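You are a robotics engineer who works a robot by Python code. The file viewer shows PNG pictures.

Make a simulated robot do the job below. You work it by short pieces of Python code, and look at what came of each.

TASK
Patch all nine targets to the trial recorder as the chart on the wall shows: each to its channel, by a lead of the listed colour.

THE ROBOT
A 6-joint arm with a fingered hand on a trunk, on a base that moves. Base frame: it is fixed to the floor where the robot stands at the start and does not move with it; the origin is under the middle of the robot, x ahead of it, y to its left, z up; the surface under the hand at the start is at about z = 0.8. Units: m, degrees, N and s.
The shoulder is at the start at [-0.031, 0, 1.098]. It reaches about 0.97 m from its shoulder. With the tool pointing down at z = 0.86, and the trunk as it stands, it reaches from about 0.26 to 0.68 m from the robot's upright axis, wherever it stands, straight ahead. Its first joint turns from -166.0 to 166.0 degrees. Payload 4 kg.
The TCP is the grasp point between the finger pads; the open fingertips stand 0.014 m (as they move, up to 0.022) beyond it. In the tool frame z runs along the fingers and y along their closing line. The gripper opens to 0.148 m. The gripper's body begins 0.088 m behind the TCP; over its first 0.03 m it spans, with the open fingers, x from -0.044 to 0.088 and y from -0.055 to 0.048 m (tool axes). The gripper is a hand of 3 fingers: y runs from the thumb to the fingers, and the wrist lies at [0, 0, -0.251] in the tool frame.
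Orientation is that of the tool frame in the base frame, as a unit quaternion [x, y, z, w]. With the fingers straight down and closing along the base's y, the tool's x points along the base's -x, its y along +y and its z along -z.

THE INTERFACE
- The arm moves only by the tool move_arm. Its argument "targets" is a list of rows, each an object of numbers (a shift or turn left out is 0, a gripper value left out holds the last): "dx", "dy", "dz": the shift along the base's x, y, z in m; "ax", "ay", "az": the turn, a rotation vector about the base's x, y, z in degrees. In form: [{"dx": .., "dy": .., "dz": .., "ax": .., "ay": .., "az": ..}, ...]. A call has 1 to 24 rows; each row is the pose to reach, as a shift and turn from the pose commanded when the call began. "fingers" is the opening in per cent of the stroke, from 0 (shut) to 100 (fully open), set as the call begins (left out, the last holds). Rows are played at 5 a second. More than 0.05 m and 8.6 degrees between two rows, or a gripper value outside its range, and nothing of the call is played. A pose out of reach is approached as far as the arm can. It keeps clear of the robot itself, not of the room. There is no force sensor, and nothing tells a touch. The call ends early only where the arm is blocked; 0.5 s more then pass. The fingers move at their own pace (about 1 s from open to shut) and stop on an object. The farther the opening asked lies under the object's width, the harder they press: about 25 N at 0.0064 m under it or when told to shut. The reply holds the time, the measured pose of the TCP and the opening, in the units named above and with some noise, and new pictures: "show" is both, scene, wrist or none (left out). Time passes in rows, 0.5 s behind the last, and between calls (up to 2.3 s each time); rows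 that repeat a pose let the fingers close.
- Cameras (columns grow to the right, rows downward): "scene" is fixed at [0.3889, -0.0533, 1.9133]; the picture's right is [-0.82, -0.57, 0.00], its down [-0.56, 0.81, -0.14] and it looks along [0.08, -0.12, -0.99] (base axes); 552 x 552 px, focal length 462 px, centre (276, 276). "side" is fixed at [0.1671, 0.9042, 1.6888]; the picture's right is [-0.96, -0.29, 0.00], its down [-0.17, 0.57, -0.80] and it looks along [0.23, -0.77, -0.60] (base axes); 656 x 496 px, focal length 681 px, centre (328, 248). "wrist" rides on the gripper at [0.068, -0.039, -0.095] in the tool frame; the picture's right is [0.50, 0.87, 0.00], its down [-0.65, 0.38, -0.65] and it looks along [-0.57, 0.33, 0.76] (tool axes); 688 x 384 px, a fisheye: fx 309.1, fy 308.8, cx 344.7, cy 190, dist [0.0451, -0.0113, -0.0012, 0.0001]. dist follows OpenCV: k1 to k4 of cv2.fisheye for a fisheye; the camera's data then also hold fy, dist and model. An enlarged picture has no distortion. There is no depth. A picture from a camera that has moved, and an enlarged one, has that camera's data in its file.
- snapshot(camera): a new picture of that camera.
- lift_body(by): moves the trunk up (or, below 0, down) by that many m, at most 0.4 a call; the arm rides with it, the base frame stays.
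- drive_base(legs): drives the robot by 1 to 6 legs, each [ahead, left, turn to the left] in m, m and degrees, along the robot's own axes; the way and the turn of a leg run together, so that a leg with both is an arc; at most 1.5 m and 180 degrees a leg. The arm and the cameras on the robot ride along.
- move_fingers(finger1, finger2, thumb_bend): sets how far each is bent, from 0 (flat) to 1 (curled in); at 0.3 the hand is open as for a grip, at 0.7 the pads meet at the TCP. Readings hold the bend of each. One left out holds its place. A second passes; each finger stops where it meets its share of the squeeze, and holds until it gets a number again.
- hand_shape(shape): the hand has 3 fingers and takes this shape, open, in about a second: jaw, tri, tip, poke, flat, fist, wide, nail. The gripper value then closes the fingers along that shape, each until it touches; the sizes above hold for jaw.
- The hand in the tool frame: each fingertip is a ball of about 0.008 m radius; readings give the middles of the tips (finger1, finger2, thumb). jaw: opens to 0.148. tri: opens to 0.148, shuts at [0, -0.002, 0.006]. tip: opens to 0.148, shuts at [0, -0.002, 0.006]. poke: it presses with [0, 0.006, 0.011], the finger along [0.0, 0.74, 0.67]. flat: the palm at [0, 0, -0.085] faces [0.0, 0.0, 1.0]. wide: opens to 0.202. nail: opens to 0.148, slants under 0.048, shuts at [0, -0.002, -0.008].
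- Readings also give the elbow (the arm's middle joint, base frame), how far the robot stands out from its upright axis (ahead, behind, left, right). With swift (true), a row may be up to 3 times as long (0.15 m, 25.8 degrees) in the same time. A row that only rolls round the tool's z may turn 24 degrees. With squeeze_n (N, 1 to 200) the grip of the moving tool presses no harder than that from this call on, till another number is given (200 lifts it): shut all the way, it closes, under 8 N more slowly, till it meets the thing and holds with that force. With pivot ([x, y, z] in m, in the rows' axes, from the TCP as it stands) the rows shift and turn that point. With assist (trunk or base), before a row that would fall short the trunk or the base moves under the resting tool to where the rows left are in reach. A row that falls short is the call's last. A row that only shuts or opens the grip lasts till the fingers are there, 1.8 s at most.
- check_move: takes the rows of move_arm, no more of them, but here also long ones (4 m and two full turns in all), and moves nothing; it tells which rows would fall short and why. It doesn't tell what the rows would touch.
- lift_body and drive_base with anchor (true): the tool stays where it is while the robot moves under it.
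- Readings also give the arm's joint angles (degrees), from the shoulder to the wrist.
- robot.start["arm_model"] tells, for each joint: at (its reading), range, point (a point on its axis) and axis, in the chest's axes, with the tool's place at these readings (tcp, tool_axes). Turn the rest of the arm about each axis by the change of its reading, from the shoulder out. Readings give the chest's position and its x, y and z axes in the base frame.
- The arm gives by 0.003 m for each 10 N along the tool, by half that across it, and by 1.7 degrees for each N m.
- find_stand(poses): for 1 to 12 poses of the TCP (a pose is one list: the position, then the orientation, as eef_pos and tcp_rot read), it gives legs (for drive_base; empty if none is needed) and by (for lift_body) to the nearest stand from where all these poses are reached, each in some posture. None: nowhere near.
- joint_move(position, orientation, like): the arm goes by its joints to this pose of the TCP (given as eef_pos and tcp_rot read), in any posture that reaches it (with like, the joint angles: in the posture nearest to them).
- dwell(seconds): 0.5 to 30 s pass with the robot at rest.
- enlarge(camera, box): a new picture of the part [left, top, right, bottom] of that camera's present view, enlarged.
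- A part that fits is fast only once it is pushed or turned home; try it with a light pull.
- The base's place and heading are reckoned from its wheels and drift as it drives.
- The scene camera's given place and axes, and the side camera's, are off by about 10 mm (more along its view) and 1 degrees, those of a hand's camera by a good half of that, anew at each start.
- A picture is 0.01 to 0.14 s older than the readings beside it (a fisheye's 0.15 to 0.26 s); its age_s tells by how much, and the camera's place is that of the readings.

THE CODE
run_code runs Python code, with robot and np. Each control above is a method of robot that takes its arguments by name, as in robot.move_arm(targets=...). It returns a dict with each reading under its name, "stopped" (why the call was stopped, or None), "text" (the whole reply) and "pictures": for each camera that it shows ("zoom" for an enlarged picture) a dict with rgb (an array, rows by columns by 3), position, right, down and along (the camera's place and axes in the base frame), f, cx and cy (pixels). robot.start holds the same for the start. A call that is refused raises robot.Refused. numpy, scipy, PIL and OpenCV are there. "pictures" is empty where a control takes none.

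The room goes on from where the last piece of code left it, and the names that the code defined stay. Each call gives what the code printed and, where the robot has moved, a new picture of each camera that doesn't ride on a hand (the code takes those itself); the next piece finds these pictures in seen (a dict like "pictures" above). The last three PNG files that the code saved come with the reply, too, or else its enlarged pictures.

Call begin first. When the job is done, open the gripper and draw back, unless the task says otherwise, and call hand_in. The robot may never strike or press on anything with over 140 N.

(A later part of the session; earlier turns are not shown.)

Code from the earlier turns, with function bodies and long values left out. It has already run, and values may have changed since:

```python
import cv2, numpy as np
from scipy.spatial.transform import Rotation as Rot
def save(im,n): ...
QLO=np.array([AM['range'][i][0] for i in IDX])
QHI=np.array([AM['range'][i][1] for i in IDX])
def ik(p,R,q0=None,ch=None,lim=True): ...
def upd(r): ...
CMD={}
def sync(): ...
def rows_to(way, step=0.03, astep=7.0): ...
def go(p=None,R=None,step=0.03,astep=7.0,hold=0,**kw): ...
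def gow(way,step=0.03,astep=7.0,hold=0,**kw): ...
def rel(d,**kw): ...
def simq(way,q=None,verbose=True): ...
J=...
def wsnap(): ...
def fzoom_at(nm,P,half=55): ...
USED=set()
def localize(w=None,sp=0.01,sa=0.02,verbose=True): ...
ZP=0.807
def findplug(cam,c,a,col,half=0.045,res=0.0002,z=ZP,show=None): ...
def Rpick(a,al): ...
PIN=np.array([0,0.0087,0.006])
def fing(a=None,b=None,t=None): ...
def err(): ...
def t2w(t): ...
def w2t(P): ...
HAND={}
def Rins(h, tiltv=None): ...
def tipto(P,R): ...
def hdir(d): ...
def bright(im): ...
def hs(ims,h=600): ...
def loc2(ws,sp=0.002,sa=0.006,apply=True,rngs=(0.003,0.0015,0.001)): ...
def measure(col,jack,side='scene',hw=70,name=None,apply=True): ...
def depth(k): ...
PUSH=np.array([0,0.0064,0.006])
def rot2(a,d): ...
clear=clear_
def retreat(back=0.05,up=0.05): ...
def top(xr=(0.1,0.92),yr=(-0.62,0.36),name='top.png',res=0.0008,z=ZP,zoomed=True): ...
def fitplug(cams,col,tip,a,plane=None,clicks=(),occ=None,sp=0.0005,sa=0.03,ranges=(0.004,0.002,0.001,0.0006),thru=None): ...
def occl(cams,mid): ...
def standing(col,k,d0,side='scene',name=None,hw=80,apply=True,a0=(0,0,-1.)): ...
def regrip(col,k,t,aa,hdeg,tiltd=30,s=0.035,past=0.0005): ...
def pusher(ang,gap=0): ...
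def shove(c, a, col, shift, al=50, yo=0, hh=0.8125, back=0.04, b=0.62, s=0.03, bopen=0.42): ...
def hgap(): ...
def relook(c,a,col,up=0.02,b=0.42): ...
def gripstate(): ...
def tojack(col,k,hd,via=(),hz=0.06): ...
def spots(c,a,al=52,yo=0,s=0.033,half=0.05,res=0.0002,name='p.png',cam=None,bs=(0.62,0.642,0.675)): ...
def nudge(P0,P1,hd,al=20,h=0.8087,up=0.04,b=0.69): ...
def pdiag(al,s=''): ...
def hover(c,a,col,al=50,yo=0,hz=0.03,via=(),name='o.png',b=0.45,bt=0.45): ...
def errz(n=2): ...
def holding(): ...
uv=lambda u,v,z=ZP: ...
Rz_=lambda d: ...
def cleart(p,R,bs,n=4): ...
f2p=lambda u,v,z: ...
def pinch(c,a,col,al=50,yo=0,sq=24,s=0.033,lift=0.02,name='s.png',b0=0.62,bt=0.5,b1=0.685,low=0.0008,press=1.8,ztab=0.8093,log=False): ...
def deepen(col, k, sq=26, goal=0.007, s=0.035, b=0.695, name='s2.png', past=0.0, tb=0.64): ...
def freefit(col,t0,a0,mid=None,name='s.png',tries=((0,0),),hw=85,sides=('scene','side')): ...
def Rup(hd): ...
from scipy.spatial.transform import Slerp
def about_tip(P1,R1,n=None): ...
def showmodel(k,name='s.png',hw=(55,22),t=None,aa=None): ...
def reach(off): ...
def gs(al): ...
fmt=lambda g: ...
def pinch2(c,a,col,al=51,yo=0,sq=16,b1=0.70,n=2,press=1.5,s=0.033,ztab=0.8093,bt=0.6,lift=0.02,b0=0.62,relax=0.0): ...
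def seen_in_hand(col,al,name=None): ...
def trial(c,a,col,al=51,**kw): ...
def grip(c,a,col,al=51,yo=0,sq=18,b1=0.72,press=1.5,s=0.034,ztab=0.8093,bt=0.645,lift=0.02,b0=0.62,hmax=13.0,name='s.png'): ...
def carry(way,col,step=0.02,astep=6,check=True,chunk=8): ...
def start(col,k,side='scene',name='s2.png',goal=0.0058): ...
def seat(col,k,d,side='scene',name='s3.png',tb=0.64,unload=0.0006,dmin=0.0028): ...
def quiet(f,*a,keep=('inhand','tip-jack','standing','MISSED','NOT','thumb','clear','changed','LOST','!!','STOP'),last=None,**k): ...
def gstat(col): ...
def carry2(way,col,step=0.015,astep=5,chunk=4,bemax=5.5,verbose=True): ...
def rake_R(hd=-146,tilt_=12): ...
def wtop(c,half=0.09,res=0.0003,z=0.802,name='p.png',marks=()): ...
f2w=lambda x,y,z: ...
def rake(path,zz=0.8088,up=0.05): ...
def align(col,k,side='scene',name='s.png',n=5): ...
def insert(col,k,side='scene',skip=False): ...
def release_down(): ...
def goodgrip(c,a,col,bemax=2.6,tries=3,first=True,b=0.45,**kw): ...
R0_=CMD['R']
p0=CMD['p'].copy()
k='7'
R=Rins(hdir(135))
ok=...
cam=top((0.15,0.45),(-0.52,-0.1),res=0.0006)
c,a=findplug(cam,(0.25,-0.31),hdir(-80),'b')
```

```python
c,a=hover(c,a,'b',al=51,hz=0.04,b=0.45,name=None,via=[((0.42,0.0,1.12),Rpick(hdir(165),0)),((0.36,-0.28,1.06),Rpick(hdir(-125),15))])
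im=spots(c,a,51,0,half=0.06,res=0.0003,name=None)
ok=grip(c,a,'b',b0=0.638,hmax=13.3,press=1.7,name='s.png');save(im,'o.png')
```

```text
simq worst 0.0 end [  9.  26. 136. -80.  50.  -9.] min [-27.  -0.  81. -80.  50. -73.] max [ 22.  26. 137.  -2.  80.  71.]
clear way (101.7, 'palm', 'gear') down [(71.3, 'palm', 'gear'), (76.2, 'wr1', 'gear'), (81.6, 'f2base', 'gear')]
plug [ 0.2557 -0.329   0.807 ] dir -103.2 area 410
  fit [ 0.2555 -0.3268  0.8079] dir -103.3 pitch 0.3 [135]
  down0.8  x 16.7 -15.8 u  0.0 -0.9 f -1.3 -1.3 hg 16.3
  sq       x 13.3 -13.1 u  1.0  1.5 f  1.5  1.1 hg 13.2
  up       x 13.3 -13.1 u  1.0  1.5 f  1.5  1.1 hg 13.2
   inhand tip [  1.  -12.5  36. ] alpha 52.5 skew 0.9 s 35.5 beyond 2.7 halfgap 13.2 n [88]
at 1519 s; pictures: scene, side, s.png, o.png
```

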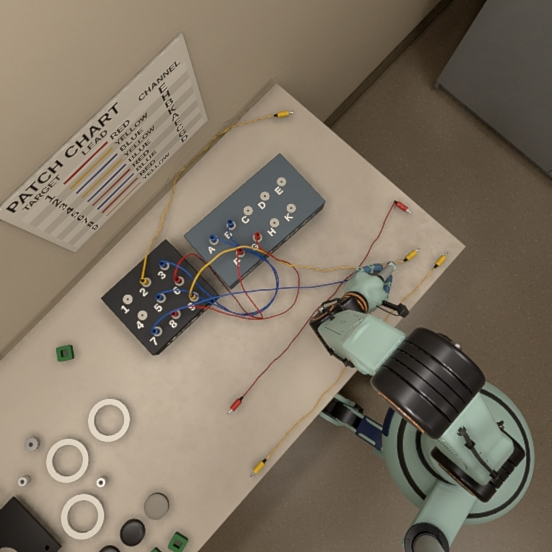

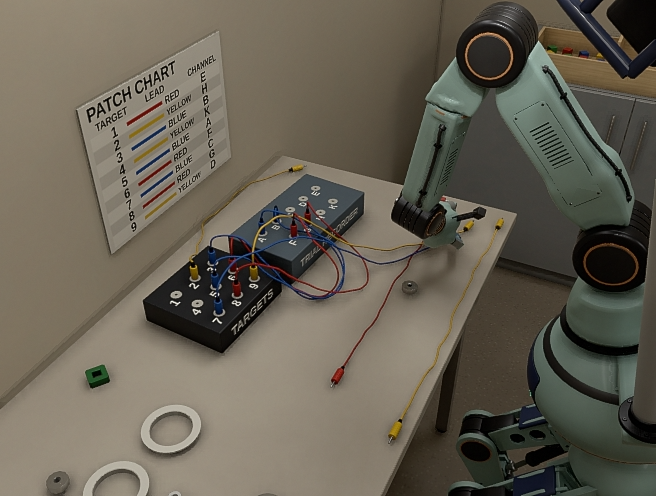

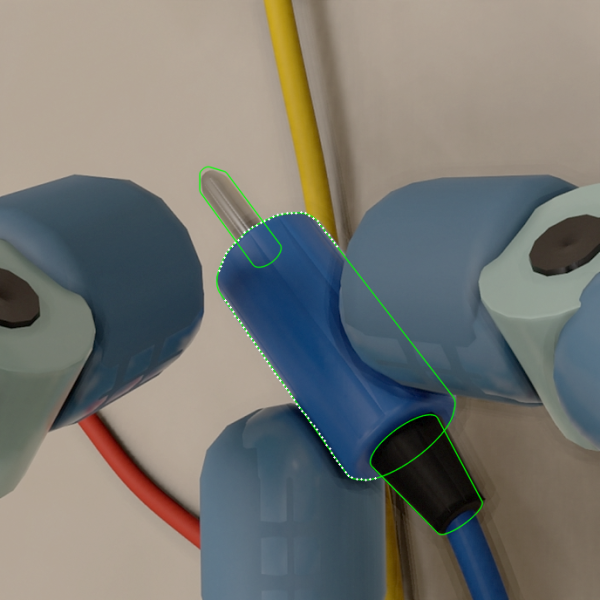

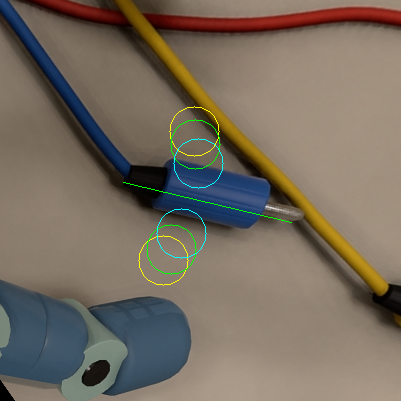

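```python
k='C';R=Rins(hdir(-110));p0=CMD['p'].copy()
ok=carry2([(p0+[0.04,0.01,0.07],CMD['R']),((0.43,-0.31,0.94),Rpick(hdir(-108),10)),(tipto(J[k]+[-0.04,-0.04,0.05],R),R),(tipto(J[k]+[0,-0.005,0.018],R),R)],'b',chunk=6)
if ok: d=insert('b',k,['scene','side']);print(d,USED)
```

```text
min clear (29.5, 'thtip', 'box1')
   [ 0.3  -0.31  0.91] al 52 sk 1 s 35.7 be 3.1 n 84 x 13.3 -13.1 u  1.0  1.4 f  1.5  1.1 hg 13.2
   [ 0.38 -0.31  0.93] al 53 sk 1 s 35.7 be 3.3 n 84 x 13.3 -13.1 u  1.0  1.4 f  1.5  1.1 hg 13.2
   [ 0.45 -0.31  0.94] al 52 sk 1 s 35.9 be 3.6 n 78 x 13.3 -13.1 u  1.0  1.4 f  1.5  1.1 hg 13.2
   [ 0.53 -0.32  0.95] al 50 sk 2 s 35.7 be 3.8 n 76 x 13.3 -13.1 u  1.0  1.4 f  1.5  1.1 hg 13.2
   [ 0.59 -0.29  0.92] al 50 sk 2 s 35.6 be 3.5 n 81 x 13.3 -13.1 u  1.0  1.4 f  1.5  1.1 hg 13.2
   [ 0.59 -0.28  0.92] al 50 sk 2 s 35.6 be 3.5 n 77 x 13.3 -13.1 u  1.0  1.4 f  1.5  1.1 hg 13.2
inhand tip [  0.8 -12.6  36.6] alpha 51.7 skew 0.2 s 36.0 beyond 3.5 halfgap 13.2 n [61, 101, 35]
  tip-jack [ 0.68 -7.31 16.05] lean [ 0.3 -0.7]
inhand tip [  0.9 -12.5  36.8] alpha 51.9 skew 0.8 s 36.1 beyond 3.7 halfgap 13.2 n [60, 105, 81]
  tip-jack [0.01 0.22 2.61] lean [0.1 0.4]
  averaged tip-jack [0.07 0.22 2.54] lean [0.  0.2]
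inhand tip [  0.5 -11.   35.4] alpha 49.6 skew 0.1 s 33.7 beyond 5.0 halfgap 12.5 n [47, 106, 87]
  tip-jack [ 0.21 -0.   -3.5 ] lean [ 0. -2.]
inhand tip [ 0.4 -9.9 33.9] alpha 42.5 skew 0.6 s 30.1 beyond 10.0 halfgap 10.6 n [27, 81, 77]
  tip-jack [ 0.14 -0.32 -3.48] lean [-2.8 -8.5]
standing C depth 3.15 tip off [ 0.07 -0.1 ] lean [-0.7 -6.8] [100, 131]
clear push [(12.2, 'thtip', 'box1'), (15.4, 'tha', 'box1'), (20.0, 'thdist', 'box1')]
standing C depth 13.50 tip off [0. 0.] lean [0. 0.] [0, 0]
standing C depth 13.50 tip off [0. 0.] lean [0. 0.] [0, 0]
standing C depth 13.98 tip off [-2.4  -1.48] lean [-9.6 -6. ] [3, 2]
0.013982791005728967 {'F', '3', 'B', 'G', '5', 'C', '2', 'A', '7', '6', '8', '9'}
at 1550 s; pictures: scene, side, s3.png
```

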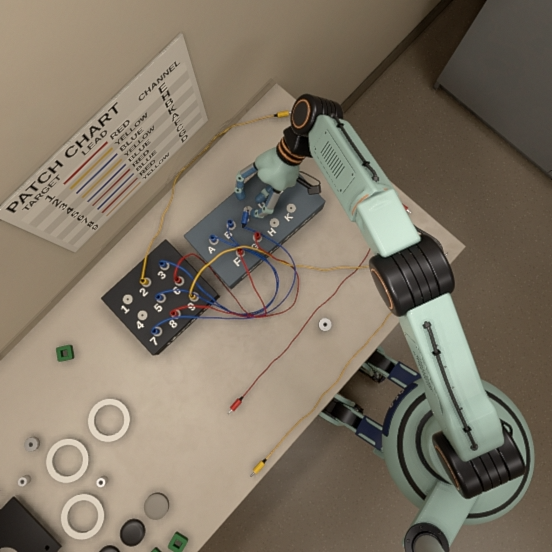

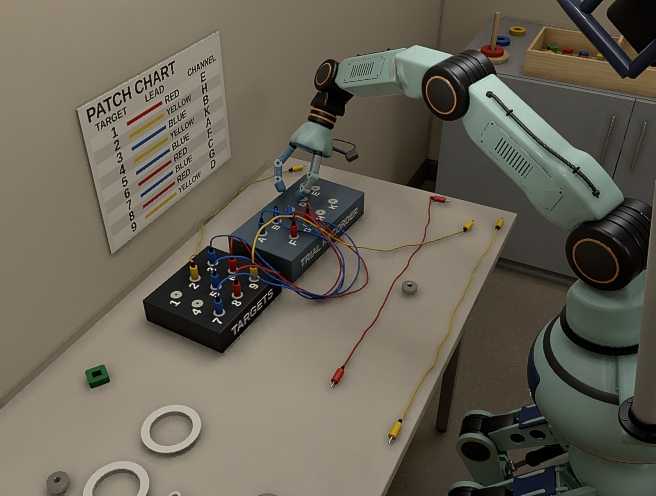

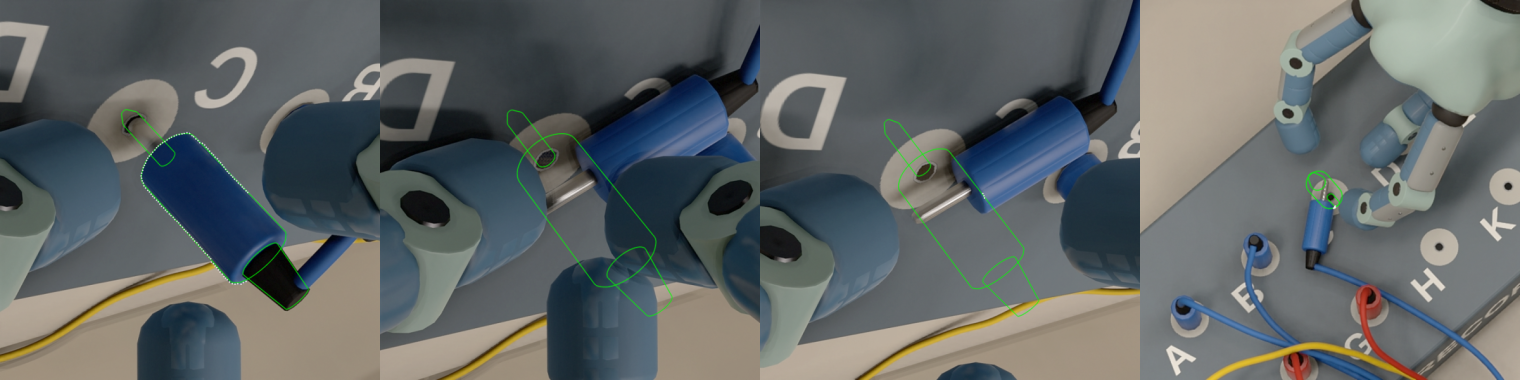

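```python
USED.discard('C')
rel((0,-0.02,0.035),step=0.012,hold=0);fing(0.5,0.5,0.5);go(hold=2);loc2([wsnap()])
ZR=J['C'][2]+0.007
z=fzoom_at('scene',J['C'],50);f=findplug(z,J['C']+[-0.012,0.018,0],hdir(-55),'b',half=0.03,z=ZR)
t,aa=freefit('b',f[0]+f[1]*0.028,f[1],sides=('scene',),name='s.png');c=t-aa*0.028;a=rot2(aa,0);ang=np.degrees(np.arctan2(a[1],a[0]));print(c,ang)
for al_ in (15,25,35):
    for yo in (-15,0,15,25):
        R=Rpick(rot2(a,yo),al_);P=c+a*0.002;P[2]=ZR+0.002;p=P-R@PIN
        cl=[x for x in clear(p,R,0.62,0.55,n=30) if x[2]!='box1' or 'tip' not in x[1]][:2]
        best=min((ik(p,R,np.array(q0,float)) for q0 in ([24,36,90,-80,25,-20],[24,36,90,-10,25,-120])),key=lambda x:x[1])
        print(al_,yo,cl,best[0].round(),round(best[1]))
```

```text
loc2 569ABCDE inl 292/297 [ 0.41 -0.99  0.15] [ 0.06 -0.13 -0.  ]
plug [ 0.5933 -0.2481  0.8707] dir -67.4 area 377
fit n [125, 141] tip [ 0.6041 -0.2727  0.8707] axis [ 0.407 -0.913 -0.015] tool tip [ -0.9 -16.9  76.2] tool axis [-0.68  -0.581 -0.447]
   f1 s 17.8 perp [ 26.5  28.8 -77.6] 86.9
   f2 s -33.3 perp [-14.7  59.3 -54.7] 82.1
   th s -46.8 perp [ 33.1  -0.7 -49.4] 59.5
[ 0.5927 -0.2471  0.8712] -65.99385771827376
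15 -15 [(-12.5, 'f1mid', 'neckG'), (-1.7, 'f1c', 'neckG')] [  11.   38.   72.  -15.   56. -102.] 0
15 0 [(-7.3, 'f2dist', 'plugB'), (-6.3, 'f2b', 'neckB')] [  11.   35.   76.  -13.   51. -118.] 0
15 15 [(-10.5, 'f2dist', 'plugB'), (-7.0, 'f2dist', 'neckB')] [  13.   34.   79.  -10.   46. -135.] 0
15 25 [(-8.2, 'f2dist', 'plugB'), (-5.3, 'f2a', 'plugB')] [  13.   33.   80.   -7.   43. -148.] 0
25 -15 [(-11.0, 'f1mid', 'neckG'), (-4.0, 'f1b', 'plugG')] [  7.  36.  76. -29.  54. -89.] 0
25 0 [(-10.1, 'f2dist', 'plugB'), (-6.8, 'f1c', 'neckG')] [   8.   33.   83.  -29.   44. -102.] 0
25 15 [(-10.5, 'f2dist', 'plugB'), (-7.2, 'f2dist', 'neckB')] [  10.   30.   88.  -26.   35. -119.] 0
25 25 [(-6.6, 'f2dist', 'plugB'), (-5.2, 'f2a', 'plugB')] [  11.   29.   91.  -21.   30. -133.] 0
35 -15 [(-8.7, 'f1b', 'plugG'), (-5.5, 'f1mid', 'neckG')] [  3.  37.  79. -43.  54. -76.] 0
35 0 [(-10.5, 'f2dist', 'plugB'), (-8.4, 'f2dist', 'neckB')] [  4.  32.  89. -48.  42. -83.] 0
35 15 [(-10.4, 'f2dist', 'plugB'), (-6.4, 'f2a', 'plugB')] [  7.  28.  96. -52.  29. -92.] 0
35 25 [(-5.1, 'f2a', 'plugB'), (-4.9, 'f2dist', 'plugB')] [   9.   27.   99.  -52.   21. -101.] 0
at 1553 s; pictures: scene, side, s.png
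```

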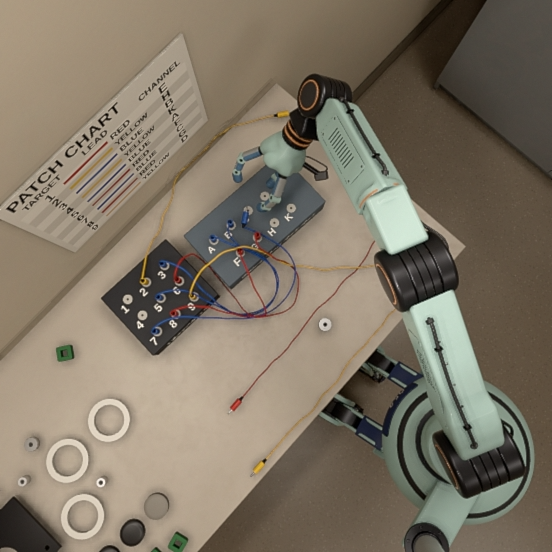

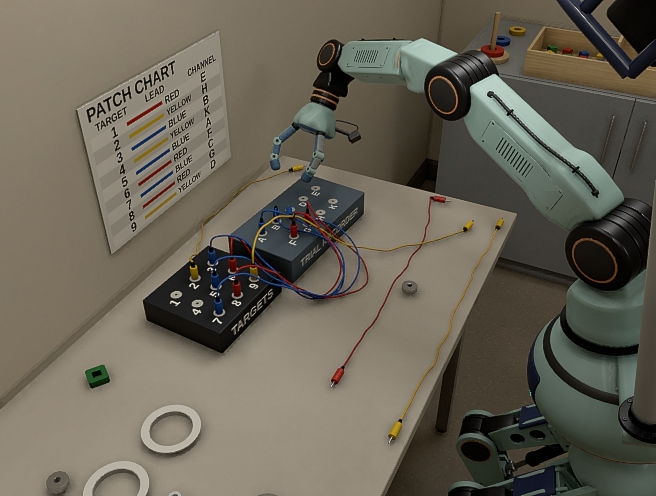

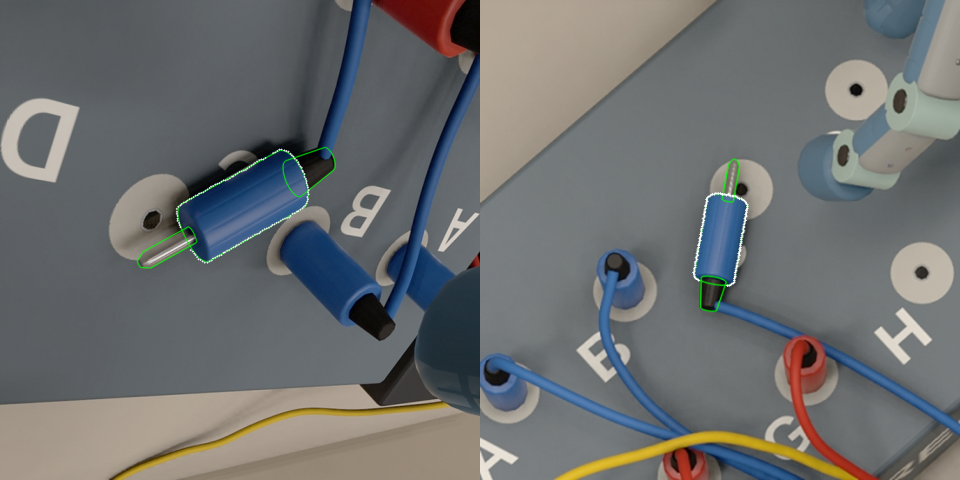

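```python
cL,aL=c.copy(),a.copy()
gow([((0.46,-0.33,1.03),Rpick(hdir(-125),-15))],hold=0)
r=upd(robot.drive_base(legs=[[0.075,0,0]]));print([l for l in r['text'].splitlines() if 'robot x' in l],r.get('stopped'))
sync();go((0.53,-0.32,1.02),Rpick(hdir(-130),-15),hold=3);L=localize();CMD['p'],CMD['R']=L[0],L[1];loc2([wsnap()]);print(err())
for th in (0,-120):
  for hd in (114,100):
    for al_ in (35,45):
        Rb=Rpick(hdir(hd),al_);R=Rb@Rz_(th);P=cL+aL*0.002;P[2]=ZR+0.002;p=P-Rb@PIN
        cl=[x for x in clear(p,R,0.62,0.62,n=30) if x[2]!='box1' or 'tip' not in x[1]][:3]
        q,e=ik(p,R,np.array([36,40,70,40,80,50+th]));q2,e2=ik(np.array([0.40,-0.38,0.809])-Rpick(hdir(66),al_)@PIN,Rpick(hdir(66),al_)@Rz_(th),q)
        print(th,hd,al_,cl,q.round(),round(e),q2.round(),round(e2))
print(QLO,QHI);save(np.zeros((8,8,3),np.uint8),'x.png')
```

```text
['robot x, y, heading: [0.0834, -0.0805, -0.1]'] None
loc 1DEHK rms 0.04 [ 0.8837 -1.7647  0.8647] [-0.3143 -0.2725  0.2909]
loc2 123456789ABCDEGHK inl 616/616 [-0.05 -0.07 -0.08] [ 0.04 -0.03 -0.02]
(array([-1.3,  2.4, -0.1]), array([ 0.25,  0.11, -0.05]))
0 114 35 [(3.7, 'f1a', 'box1'), (3.7, 'f2a', 'box1'), (10.6, 'f1dist', 'box1')] [27. 50. 54. 26. 95. 34.] 0 [ 56.  38. 100.  42.  65.  29.] 0
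0 114 45 [(1.9, 'f1a', 'box1'), (1.9, 'f2a', 'box1'), (7.3, 'f1dist', 'box1')] [ 29.  59.  40.  31. 108.  36.] 0 [58. 44. 95. 46. 75. 26.] 0
0 100 35 [(3.7, 'f1a', 'box1'), (3.7, 'f2a', 'box1'), (7.3, 'thtip', 'plugB')] [29. 46. 64. 31. 87. 41.] 0 [ 56.  38. 100.  42.  65.  29.] 0
0 100 45 [(1.9, 'f1a', 'box1'), (1.9, 'f2a', 'box1'), (7.3, 'f1dist', 'box1')] [31. 52. 56. 37. 97. 41.] 0 [58. 44. 95. 46. 75. 26.] 0
-120 114 35 [(3.7, 'tha', 'box1'), (3.7, 'f2a', 'box1'), (10.6, 'thdist', 'box1')] [ 27.  50.  54.  26.  95. -86.] 0 [ 56.  38. 100.  42.  65. -91.] 0
-120 114 45 [(1.9, 'tha', 'box1'), (1.9, 'f2a', 'box1'), (7.3, 'thdist', 'box1')] [ 29.  59.  40.  31. 108. -84.] 0 [ 58.  44.  95.  46.  75. -94.] 0
-120 100 35 [(3.7, 'tha', 'box1'), (3.7, 'f2a', 'box1'), (7.3, 'f1tip', 'plugB')] [ 29.  46.  64.  31.  87. -79.] 0 [ 56.  38. 100.  42.  65. -91.] 0
-120 100 45 [(1.9, 'tha', 'box1'), (1.9, 'f2a', 'box1'), (7.3, 'thdist', 'box1')] [ 31.  52.  56.  37.  97. -79.] 0 [ 58.  44.  95.  46.  75. -94.] 0
[-164.  -84.    2. -164. -115. -172.] [164. 118. 147. 164. 115. 172.]
at 1557 s; pictures: scene, side, x.png
```

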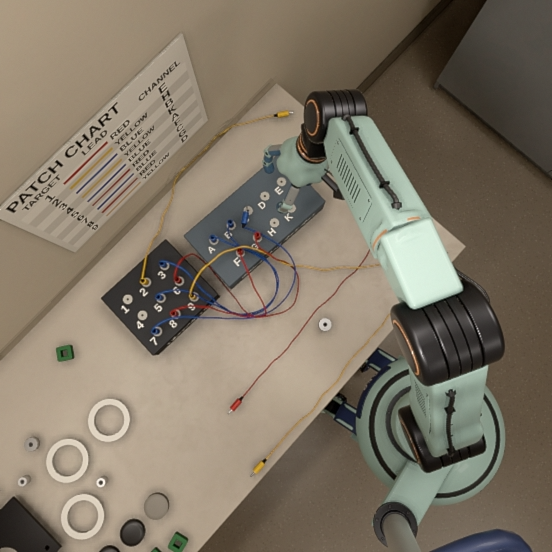

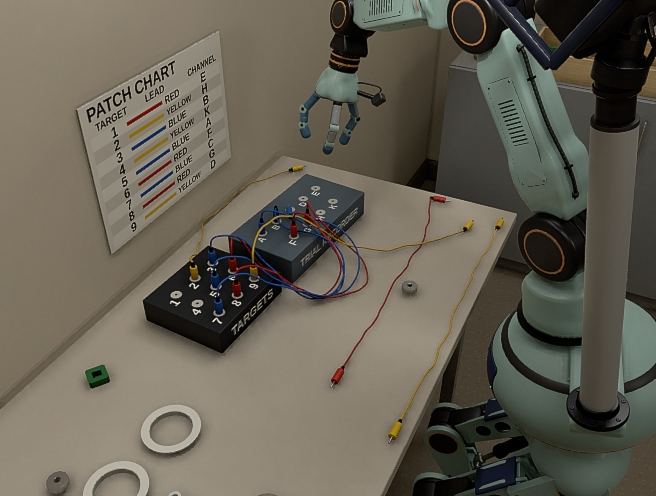

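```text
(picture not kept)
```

```python
def gripat(P,R,al,zs=0.8,sq=23,b1=0.74,press=1.6,bt=0.645,lift=0.02,b0=0.625,hmax=13.2):
    P=np.array([P[0],P[1],zs+0.0093-press*0.001]);p=P-R@PIN
    wv,_=simq([(p+[0,0,0.02],R),(p,R)],verbose=False)
    if wv>1: raise RuntimeError('unreachable')
    fing(b0,b0,bt)
    gow([(p+[0,0,max(0.02,CMD['p'][2]-p[2])],R),(p+[0,0,0.02],R)],step=0.015,squeeze_n=sq);go(p+[0,0,0.009],R,step=0.006,hold=1)
    e0=errz(3)
    if zs<0.81: p[2]-=e0*0.001
    go(p+[0,0,0.0045],R,hold=0);fing(0.642,0.642);go(p,R,step=0.003,hold=2)
    for i in range(2):
        dz=errz(3)-e0
        if dz>=press-0.9: break
        p[2]-=(press-0.4-dz)*0.001;go(p,R,hold=2)
    print('  down%.1f '%dz,fmt(gs(al)))
    for i in range(3):
        fing(b1,b1);g=gs(al);print('  sq      ',fmt(g))
        if g[6]<=hmax+0.2*i: break
    rel((0,0,0.008),step=0.002,hold=0);rel((0,0,lift-0.008),step=0.004,hold=2);print('  up      ',fmt(gs(al)));HAND['pick']=(p,R)
al=40;R=Rpick(hdir(114),al);P=cL.copy();P[2]=ZR+0.002;p=P-R@PIN
way=[((0.55,-0.32,1.02),Rpick(hdir(170),0)),(p+[0,-0.01,0.09],R),(p+[0,0,0.045],R)];simq(way)
print(min(clear(p_,R_,0.5,0.6,n=1)[0] for p_,R_ in rows_to(way,0.02,8)))
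fing(0.5,0.5,0.6);gow(way,hold=3);loc2([wsnap()])
t,aa=freefit('b',cL+aL*0.028,aL,sides=('scene',),name='s.png');cL=t-aa*0.028;aL=rot2(aa,0)
R=Rpick(-aL,al);gripat(cL+aL*0.001,R,al,zs=J['C'][2]);save(wsnap()['rgb'],'w.png')
```

```text
simq worst 0.0 end [ 28.  51.  46.  29. 105.  36.] min [ 27.  16.  40.   5.  66. -84.] max [ 35.  51.  87.  29. 112.  39.]
(20.5, 'f1tip', 'neckB')
loc2 BCDEFGHK inl 323/328 [0.43 0.06 0.06] [-0.04 -0.01 -0.22]
fit n [114, 80] tip [ 0.6041 -0.2728  0.8712] axis [ 0.405 -0.914  0.004] tool tip [-0.4 60.1 23.8] tool axis [ 0.002  0.764 -0.645]
   f1 s 17.7 perp [ 38.  -24.3 -28.7] 53.5
   f2 s 17.2 perp [-37.9 -23.8 -28.4] 53.0
   th s 54.9 perp [  0.9 -44.8 -53.1] 69.5
  down4.6  x 16.2 -15.7 u -0.3  0.7 f -0.8  0.2 hg 16.0
  sq       x 12.5 -12.8 u  2.8  2.0 f  2.5  2.6 hg 12.7
  up       x 12.8 -12.1 u  0.3  1.0 f  1.8  2.8 hg 12.5
at 1574 s; pictures: scene, side, s.png, w.png
```

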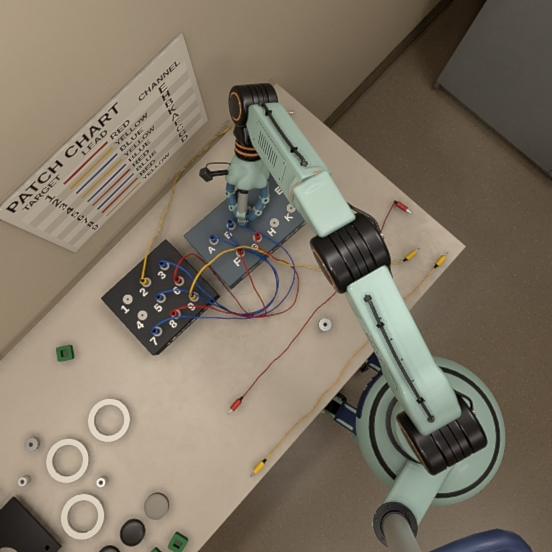

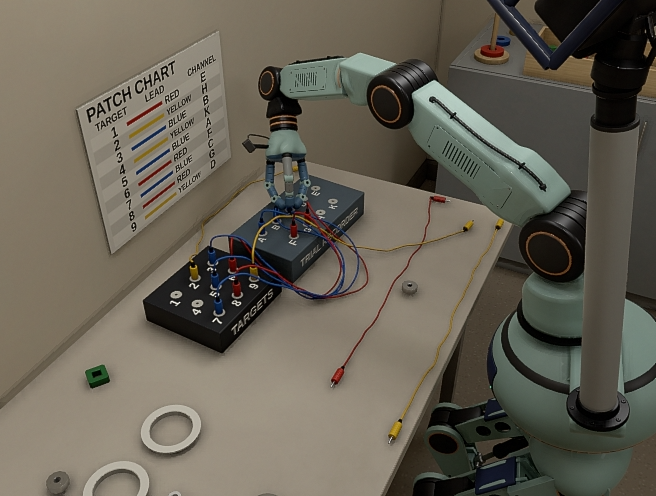

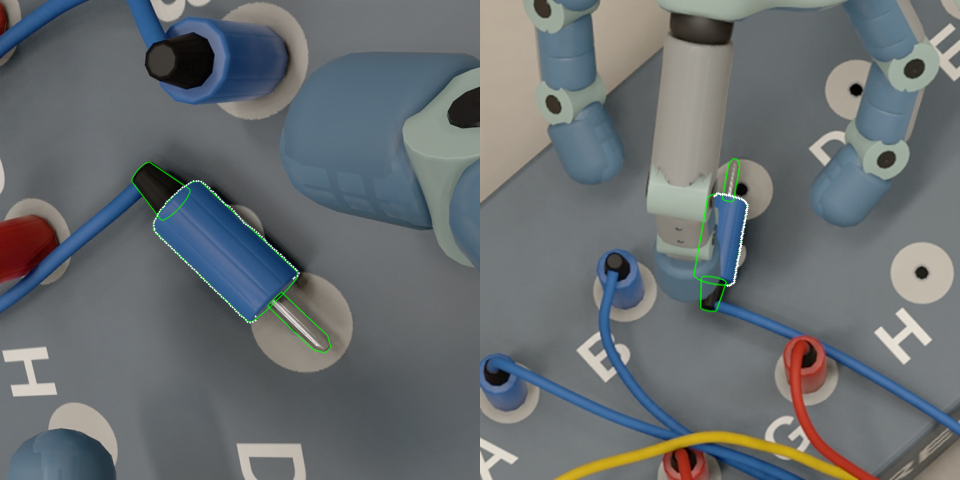

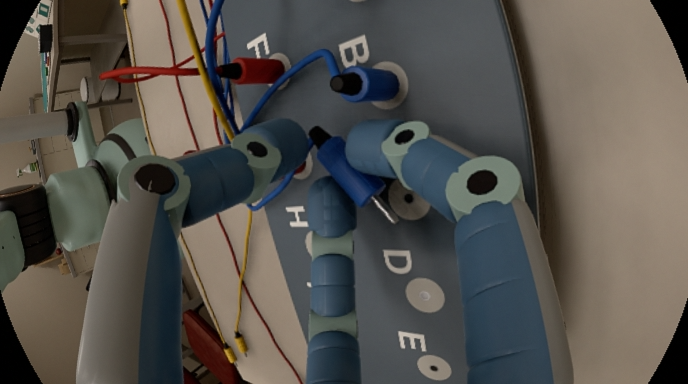

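```python
R2_=Rpick(hdir(76),al);P=np.array([0.385,-0.365,0.809]);p=P-R2_@PIN;p0=CMD['p'].copy()
way=[(p0+[-0.005,-0.03,0.015],CMD['R']),((0.52,-0.32,0.91),Rpick(hdir(100),al)),((0.41,-0.35,0.89),Rpick(hdir(80),al)),(p+[0,0,0.02],R2_)]
print(min(clear(p_,R_,0.66,0.645,n=1)[0] for p_,R_ in rows_to(way+[(p,R2_)],0.02,8)));wv,_=simq(way);assert wv<1
gow(way,step=0.014,astep=4,hold=1);print(fmt(gs(al)));e=err()[0];p[2]-=e[2]*0.001
go(p+[0,0,0.002],R2_,step=0.005,hold=2);fing(0.63,0.63);rel((0,0,0.004),hold=0);rel((0,0,0.05),step=0.015,hold=0)
gow([((0.40,-0.36,0.96),Rpick(hdir(120),10)),((0.40,-0.37,0.98),Rpick(hdir(-175),0)),((0.40,-0.38,0.96),Rpick(hdir(-120),20))]);sync()
c,a=hover(np.array([0.385,-0.365,ZP]),hdir(-104),'b',al=51,hz=0.04,b=0.47,name=None)
save(hs([spots(c,a,51,0,half=0.06,res=0.0003,name=None)],400),'o.png')
```

```text
(16.3, 'f1tip', 'box1')
simq worst 0.0 end [56. 38. 97. 38. 74. 24.] min [30. 34. 41. 28. 74. 24.] max [ 56.  55.  97.  38. 108.  35.]
x 12.8 -12.1 u  0.3  1.0 f  1.8  2.8 hg 12.5
simq worst 0.0 end [ 13.  30. 125. -76.  51. -20.] min [ 13.  10. 113. -76.  49. -70.] max [ 27.  30. 125. -31.  54. -20.]
clear way (7.0, 'f2mid', 'box1') down [(19.5, 'f2mid', 'box1'), (25.0, 'f2c', 'box1'), (29.1, 'f2d', 'box1')]
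plug [ 0.3846 -0.3638  0.807 ] dir -106.4 area 403
  fit [ 0.3856 -0.3632  0.8052] dir -107.0 pitch 1.2 [130]
at 1593 s; pictures: scene, side, o.png
```

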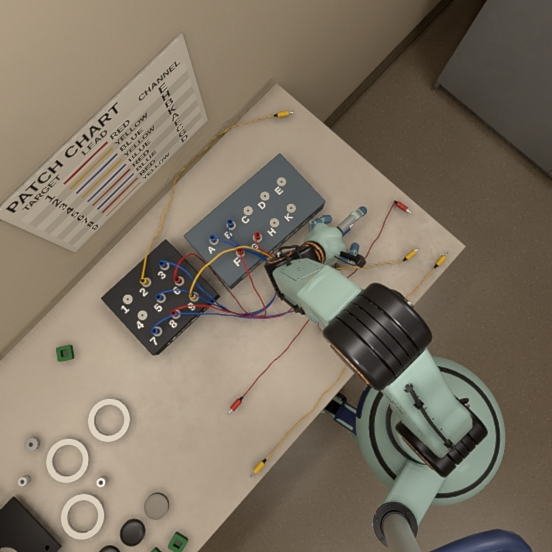

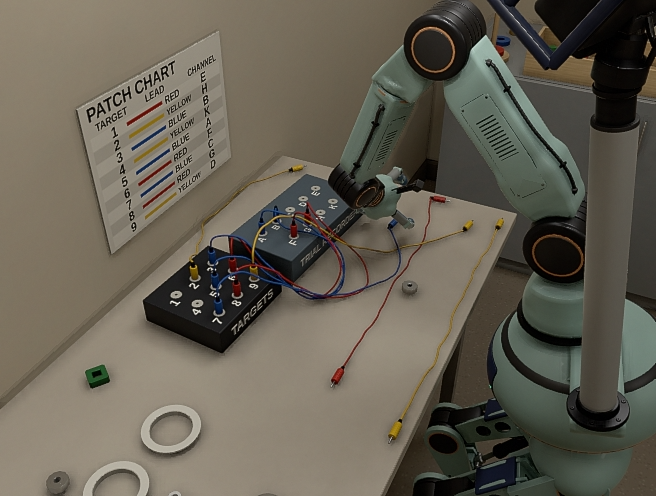

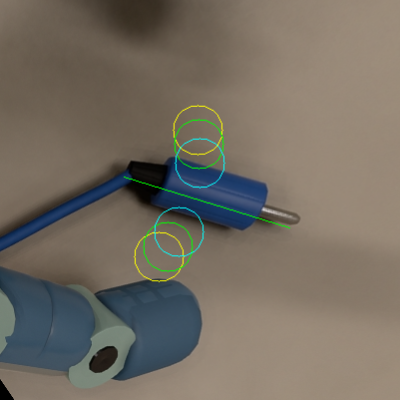

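```python
def deepen(col,k,d,side='scene',sq=21,goal=0.006,s=0.035,be=0.0012,name='s2.png',released=False):
    if not released: rel((0,0,0.0006),hold=0,squeeze_n=sq);fing(0.638,0.638);go(hold=2)
    d,t,aa,i0=standing(col,k,max(d,0.003),side)
    if d<0.0018 or sum(HAND['npts'])<80 or np.linalg.norm(aa[:2])>0.25: print('NOT STANDING');save(i0,name);return None
    R=CMD['R'];h=-R[:,2]*[1,1,0];h/=np.linalg.norm(h);P=t-aa*s+h*be;p=P-R@PIN
    go(p,R,step=0.002,hold=2,squeeze_n=sq);fing(0.74,0.74);print('regrip',fmt(gs(50)))
    if gs(50)[6]>13.3: fing(0.74,0.74);print('regrip',fmt(gs(50)))
    HAND['tip']=w2t(t);HAND['a']=R.T@aa
    ims=[measure(col,k,side,apply=False)[:,:600]];d=depth(k)
    pt,Rt_=HAND['true'];top_=pt+Rt_@(HAND['tip']-HAND['a']*s);corr=(J[k]-top_)*[1,1,0]
    if np.linalg.norm(corr)>0.0008: rel(corr,step=0.0015,hold=1)
    s0,b0=gripstate()
    for i in range(4):
        if clear(CMD['p']-[0,0,0.002],R,0.66,0.645,n=1)[0][0]<-1: print('thumb low');break
        rel((0,0,-0.002),step=0.001,hold=2);ims.append(measure(col,k,side,apply=False)[:,:600]);d=depth(k)
        s1,b1=gripstate();lean=np.linalg.norm((HAND['true'][1]@HAND['a'])[:2])
        if d>goal or b1>0.005 or b1<-0.002 or lean>0.09 or s0-s1>0.005: break
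    save(hs([i0[:,:600]]+ims[-2:],380),name);return d
_seat=seat
def seat(col,k,d,side='scene',**kw):
    r=_seat(col,k,d,side,**kw)
    if r is not None and sum(HAND['npts'])<110: USED.discard(k);print('NOT HOME: poor fit');return None
    return r
def insert(col,k,side='scene',skip=False):
    if not skip:
        im=quiet(measure,col,k,side,last=2)
        im=quiet(align,col,k,side,name=None,last=3)
        t=t2w(HAND['tip'])
        if np.linalg.norm((t-J[k])[:2])>0.001 or HAND['npts'][0]<35: print('ALIGN DOUBTFUL');save(hs([im],450),'s.png');return None
    d=quiet(start,col,k,side,name='s3.png',last=4)
    if d is None: return None
    if d<0.0042: print('SHALLOW',d);HAND['d']=d;return None
    return quiet(seat,col,k,d,name='s3.png',dmin=0.0039)
ok=grip(c,a,'b',hmax=12.9,press=1.7)
if ok and gstat('b')['be']<4:
    k='C';R=Rins(hdir(-110));p0=CMD['p'].copy()
    ok=carry2([(p0+[0.0,0.01,0.08],CMD['R']),((0.45,-0.32,0.94),Rpick(hdir(-108),10)),(tipto(J[k]+[-0.04,-0.04,0.05],R),R),(tipto(J[k]+[0,-0.005,0.018],R),R)],'b',chunk=7)
    if ok: d=insert('b',k,['scene','side']);print(d,USED)
```

```text
down1.6  x 16.3 -16.9 u  0.2 -0.6 f -0.5 -0.5 hg 16.6
  sq       x 14.6  -8.3 u  1.0  7.3 f  1.8  3.5 hg 11.9
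  up       x 15.3  -8.9 u  1.7  7.1 f  2.9  3.0 hg 12.4
   inhand tip [  2.3 -14.2  34.9] alpha 51.1 skew -0.3 s 33.9 beyond 4.7 halfgap 12.1 n [48]
at 1604 s; pictures: scene, side, 2354_zoom.png, 2355_zoom.png
```

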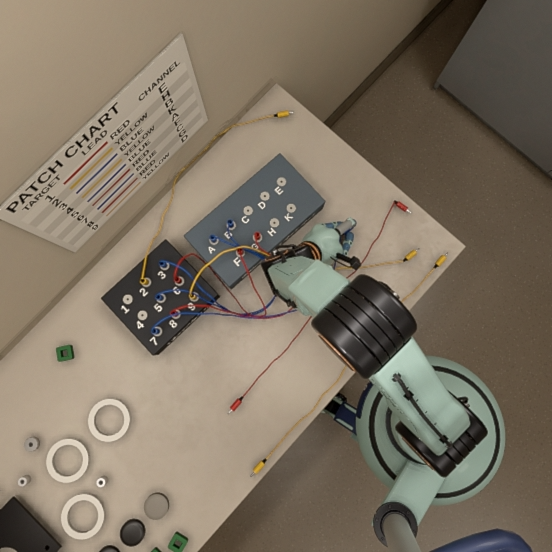

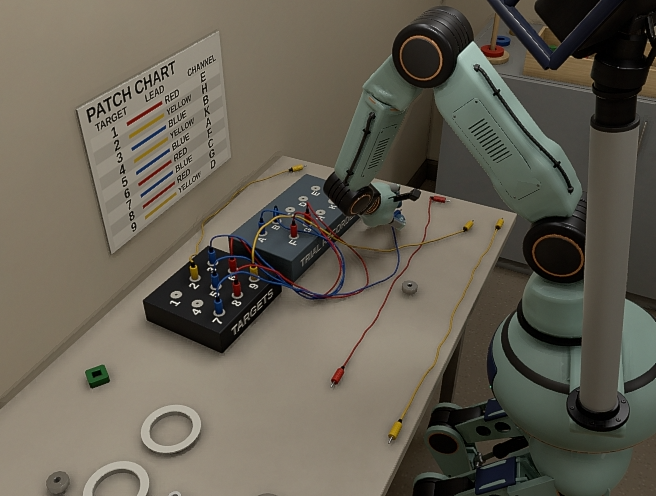

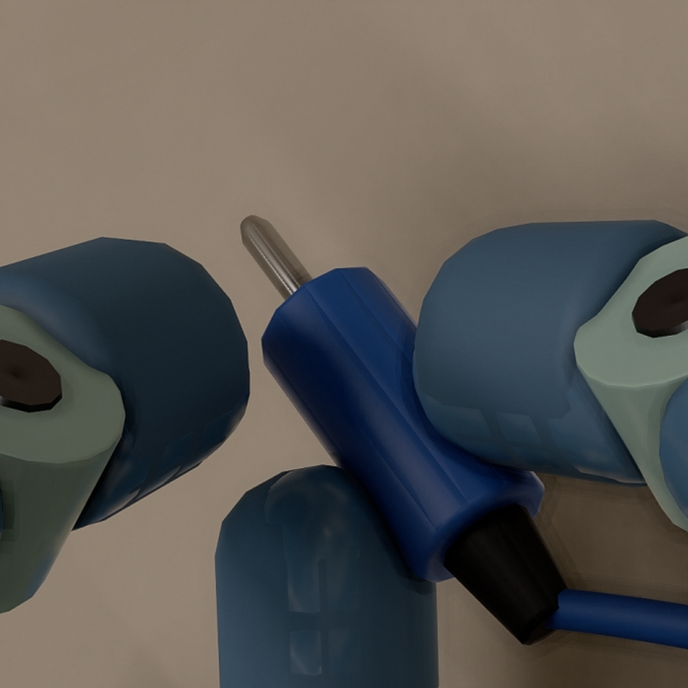

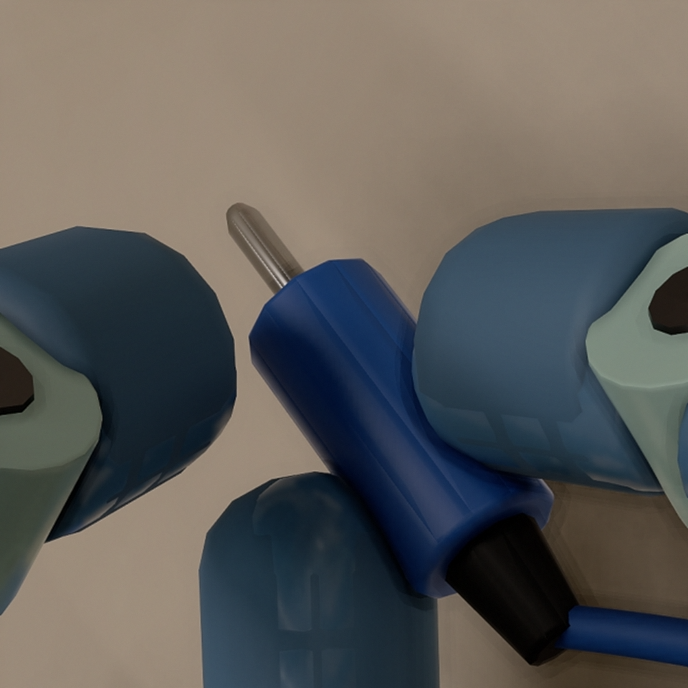

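```python
def goodgrip(c,a,col,bemax=2.6,tries=4,first=True,b=0.47,hgmax=12.95,**kw):
    for i in range(tries):
        if i or not first: c,a=quiet(relook,c,a,col,up=0.02,b=b,keep=('fit',))
        ok=grip(c,a,col,**kw)
        if ok:
            g=gstat(col);gg=gs(50)
            if g['be']<=bemax+(0.9 if col=='b' else 0) and abs(gg[2]-gg[3])<3.5 and gg[6]<hgmax: return True,c,a
            if i==tries-1: return False,c,a
            release_down()
    return False,c,a
tiny=lambda: save(np.zeros((8,8,3),np.uint8),'x.png')
tiny();release_down()
ok,c,a=goodgrip(c,a,'b',first=False,hmax=13.0,press=1.7,sq=22)
if ok:
    k='C';R=Rins(hdir(-110));p0=CMD['p'].copy()
    ok=carry2([(p0+[0.0,0.01,0.08],CMD['R']),((0.45,-0.32,0.94),Rpick(hdir(-108),10)),(tipto(J[k]+[-0.04,-0.04,0.05],R),R),(tipto(J[k]+[0,-0.005,0.018],R),R)],'b',chunk=7)
    if ok: d=insert('b',k,['scene','side']);print(d,USED)
```

```text
fit [ 0.3812 -0.3646  0.8072] dir -106.5 pitch 1.1 [140]
  down1.2  x 15.5 -16.3 u  0.2 -1.3 f -1.9 -0.4 hg 15.9
  sq       x 10.6 -15.1 u  7.2  2.5 f  3.1  3.1 hg 13.1
  sq       x  9.1 -15.1 u  7.3  2.5 f  3.5  3.1 hg 12.3
  up       x  9.1 -15.1 u  7.3  2.5 f  3.5  3.1 hg 12.3
   inhand tip [ -4.  -18.7  33.4] alpha 46.2 skew -1.6 s 35.1 beyond 3.8 halfgap 12.1 n [62]
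  fit [ 0.3821 -0.369   0.8071] dir -107.2 pitch 0.9 [135]
  down0.3  x 15.9 -15.8 u  1.3  1.4 f -0.9 -0.9 hg 15.9
  sq       x 12.6 -13.5 u  1.7  1.8 f  1.1  2.1 hg 13.1
  sq       x 12.9 -12.6 u  4.2  3.4 f  2.6  2.0 hg 12.8
  up       x 12.9 -12.6 u  4.2  3.4 f  2.6  2.0 hg 12.8
   inhand tip [  0.8 -15.5  33.1] alpha 50.2 skew 0.7 s 34.0 beyond 2.5 halfgap 12.8 n [65]
min clear (23.8, 'f2mid', 'box1')
   [ 0.39 -0.35  0.92] al 50 sk 1 s 33.8 be 2.3 n 63 x 12.9 -12.6 u  4.1  3.4 f  2.7  2.0 hg 12.8
   [ 0.44 -0.32  0.94] al 49 sk 1 s 33.9 be 2.6 n 58 x 12.9 -12.6 u  4.1  3.4 f  2.7  2.0 hg 12.8
   [ 0.51 -0.32  0.95] al 48 sk 1 s 33.7 be 2.5 n 66 x 12.0 -12.6 u  3.2  3.4 f  3.3  2.0 hg 12.3
   [ 0.58 -0.3   0.93] al 49 sk 1 s 33.7 be 2.3 n 52 x 12.0 -12.6 u  3.2  3.4 f  3.3  2.0 hg 12.3
   [ 0.59 -0.28  0.92] al 49 sk 1 s 33.7 be 2.4 n 51 x 12.0 -12.6 u  3.2  3.4 f  3.3  2.0 hg 12.3
inhand tip [  0.8 -15.6  33.5] alpha 49.6 skew 0.7 s 34.0 beyond 2.6 halfgap 12.3 n [45, 45, 55]
  tip-jack [-1.91 -8.97 16.92] lean [-1.8 -1.3]
inhand tip [  0.5 -15.4  33.8] alpha 50.2 skew 0.1 s 34.1 beyond 2.5 halfgap 12.3 n [54, 55, 85]
  tip-jack [0.39 0.3  2.55] lean [0.6 0.2]
  averaged tip-jack [0.35 0.3  2.55] lean [0.5 0.2]
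inhand tip [  0.3 -14.9  33.5] alpha 50.0 skew -0.1 s 33.5 beyond 2.9 halfgap 12.3 n [56, 51, 86]
  tip-jack [ 0.25  0.07 -4.18] lean [ 0.8 -0. ]
inhand tip [  0.5 -15.1  33.3] alpha 48.9 skew 0.6 s 33.5 beyond 3.3 halfgap 12.3 n [56, 52, 74]
  tip-jack [ 0.18  0.06 -6.33] lean [-0.2 -0.8]
standing C depth 6.14 tip off [ 0.03 -0.22] lean [ 0.2 -4. ] [105, 114]
clear push [(11.6, 'thtip', 'box1'), (14.5, 'tha', 'box1'), (18.9, 'thdist', 'box1')]
standing C depth 8.66 tip off [-0.16 -0.25] lean [-1.  -1.5] [72, 8]
standing C depth 9.07 tip off [ 0.29 -0.49] lean [ 2.8 -3.7] [73, 13]
standing C depth 9.05 tip off [ 0.39 -0.65] lean [ 3.4 -4.6] [79, 8]
standing C depth 9.38 tip off [0.14 0.12] lean [-0.2  3. ] [79, 22]
standing C depth 9.15 tip off [ 0.19 -0.06] lean [ 0.9 -1.1] [129, 137]
NOT HOME
0.009152631009662238 {'F', '3', 'B', 'G', '5', '2', 'A', '7', '6', '8', '9'}
at 1671 s; pictures: scene, side, x.png, o.png, s3.png
```

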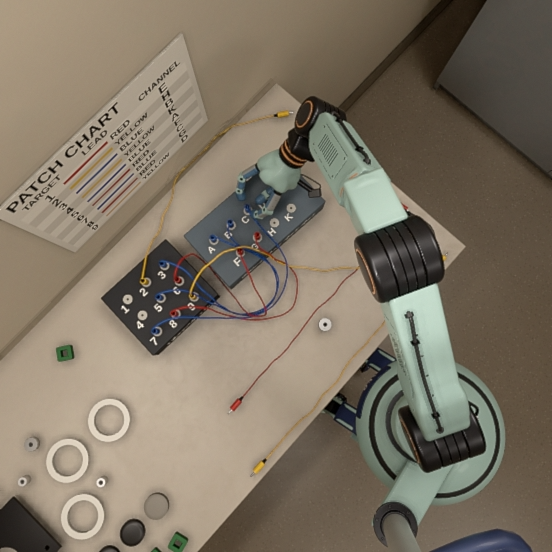

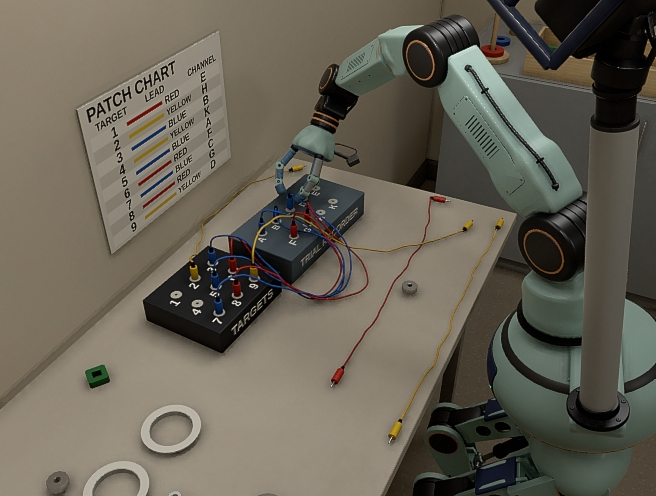

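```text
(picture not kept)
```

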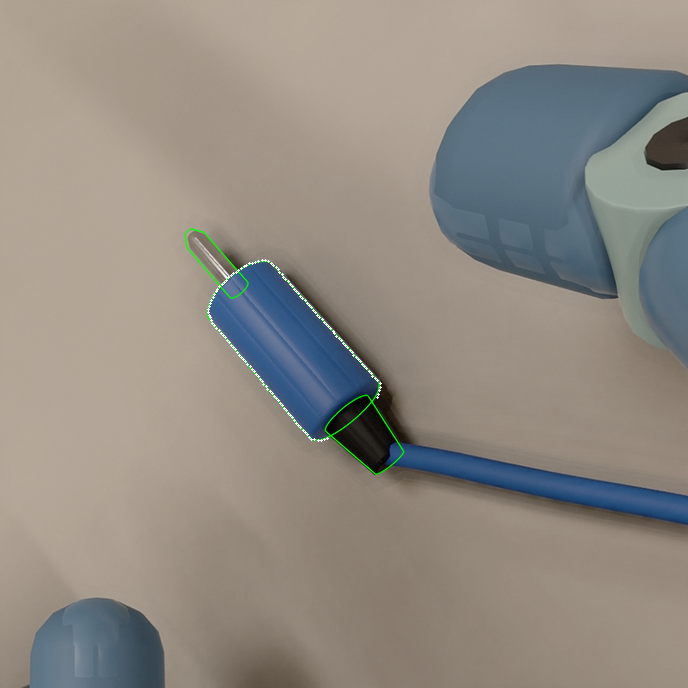

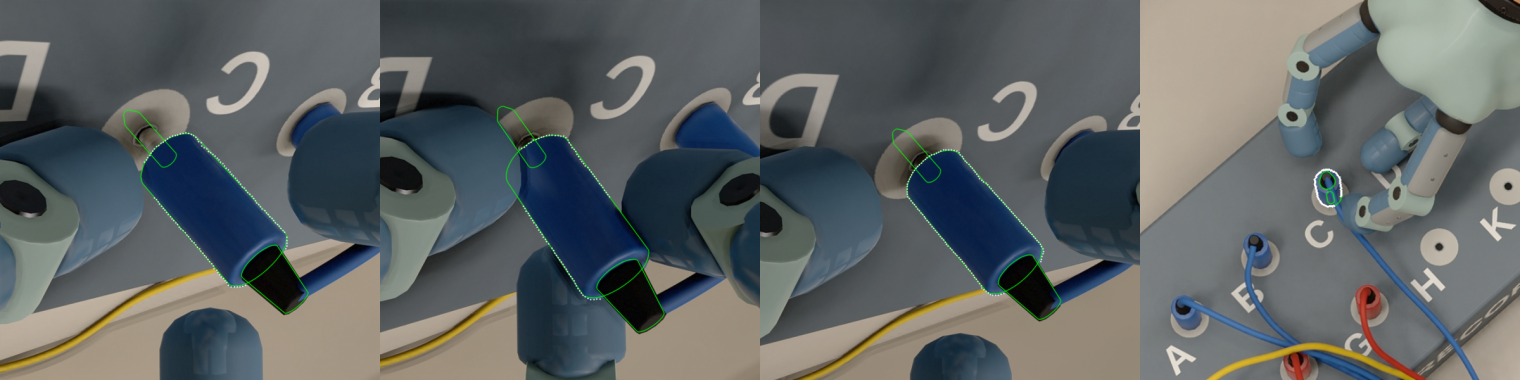

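```python
def reorient(k,hd,tl=38,z=0.045,back=0.008):
    R=Rpick(hdir(hd),-tl);P0=t2w(PUSH);P1=J[k]+[0,0,z]+hdir(hd)*back;R0=CMD['R'];sl=Slerp([0,1],Rot.from_matrix([R0,R]))
    way=[(P0+(P1-P0)*f_-sl(f_).as_matrix()@PUSH,sl(f_).as_matrix()) for f_ in np.linspace(0,1,7)[1:]]
    print(min(clear(p_,R_,0.6,0.62,n=1)[0] for p_,R_ in way));wv,_=simq(way);assert wv<1
    gow(way,step=0.01,astep=4,hold=3)
reorient('C',-142)
d=quiet(seat,'b','C',0.009,unload=None,keep=('standing','NOT','neck','pushed','clear'));print(d,USED)
```

```text
(8.5, 'thtip', 'box1')
simq worst 0.0 end [  36.   25.  102.   60.   51. -116.] min [  36.   25.   83.   49.   51. -126.] max [  37.   36.  102.   60.   71. -116.]
standing C depth 9.12 tip off [-0.06  0.02] lean [ 0.5 -1.6] [134, 88]
clear push [(12.3, 'thtip', 'box1'), (15.5, 'tha', 'box1'), (20.2, 'thdist', 'box1')]
neck [0.68, 0.69, 0.64] [[9.1, 4.7, 5.6], [-8.5, 4.7, 5.5], [0.6, -19.2, 4.9]]
standing C depth 12.04 tip off [0.8  0.45] lean [4.  0.7] [58, 9]
standing C depth 12.59 tip off [0.48 0.59] lean [2.3 2.9] [60, 6]
standing C depth 13.79 tip off [0.54 0.61] lean [2.5 1.4] [46, 9]
pushed [0.67, 0.69, 0.64] [[11.0, 4.7, 7.0], [-8.3, 5.7, 6.7], [0.6, -19.2, 4.9]]
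standing C depth 13.44 tip off [-0.25 -0.04] lean [-0.2 -1.3] [131, 78]
0.013435408649753677 {'F', '3', 'B', 'G', '5', 'C', '2', 'A', '7', '6', '8', '9'}
at 1688 s; pictures: scene, side, s3.png
```

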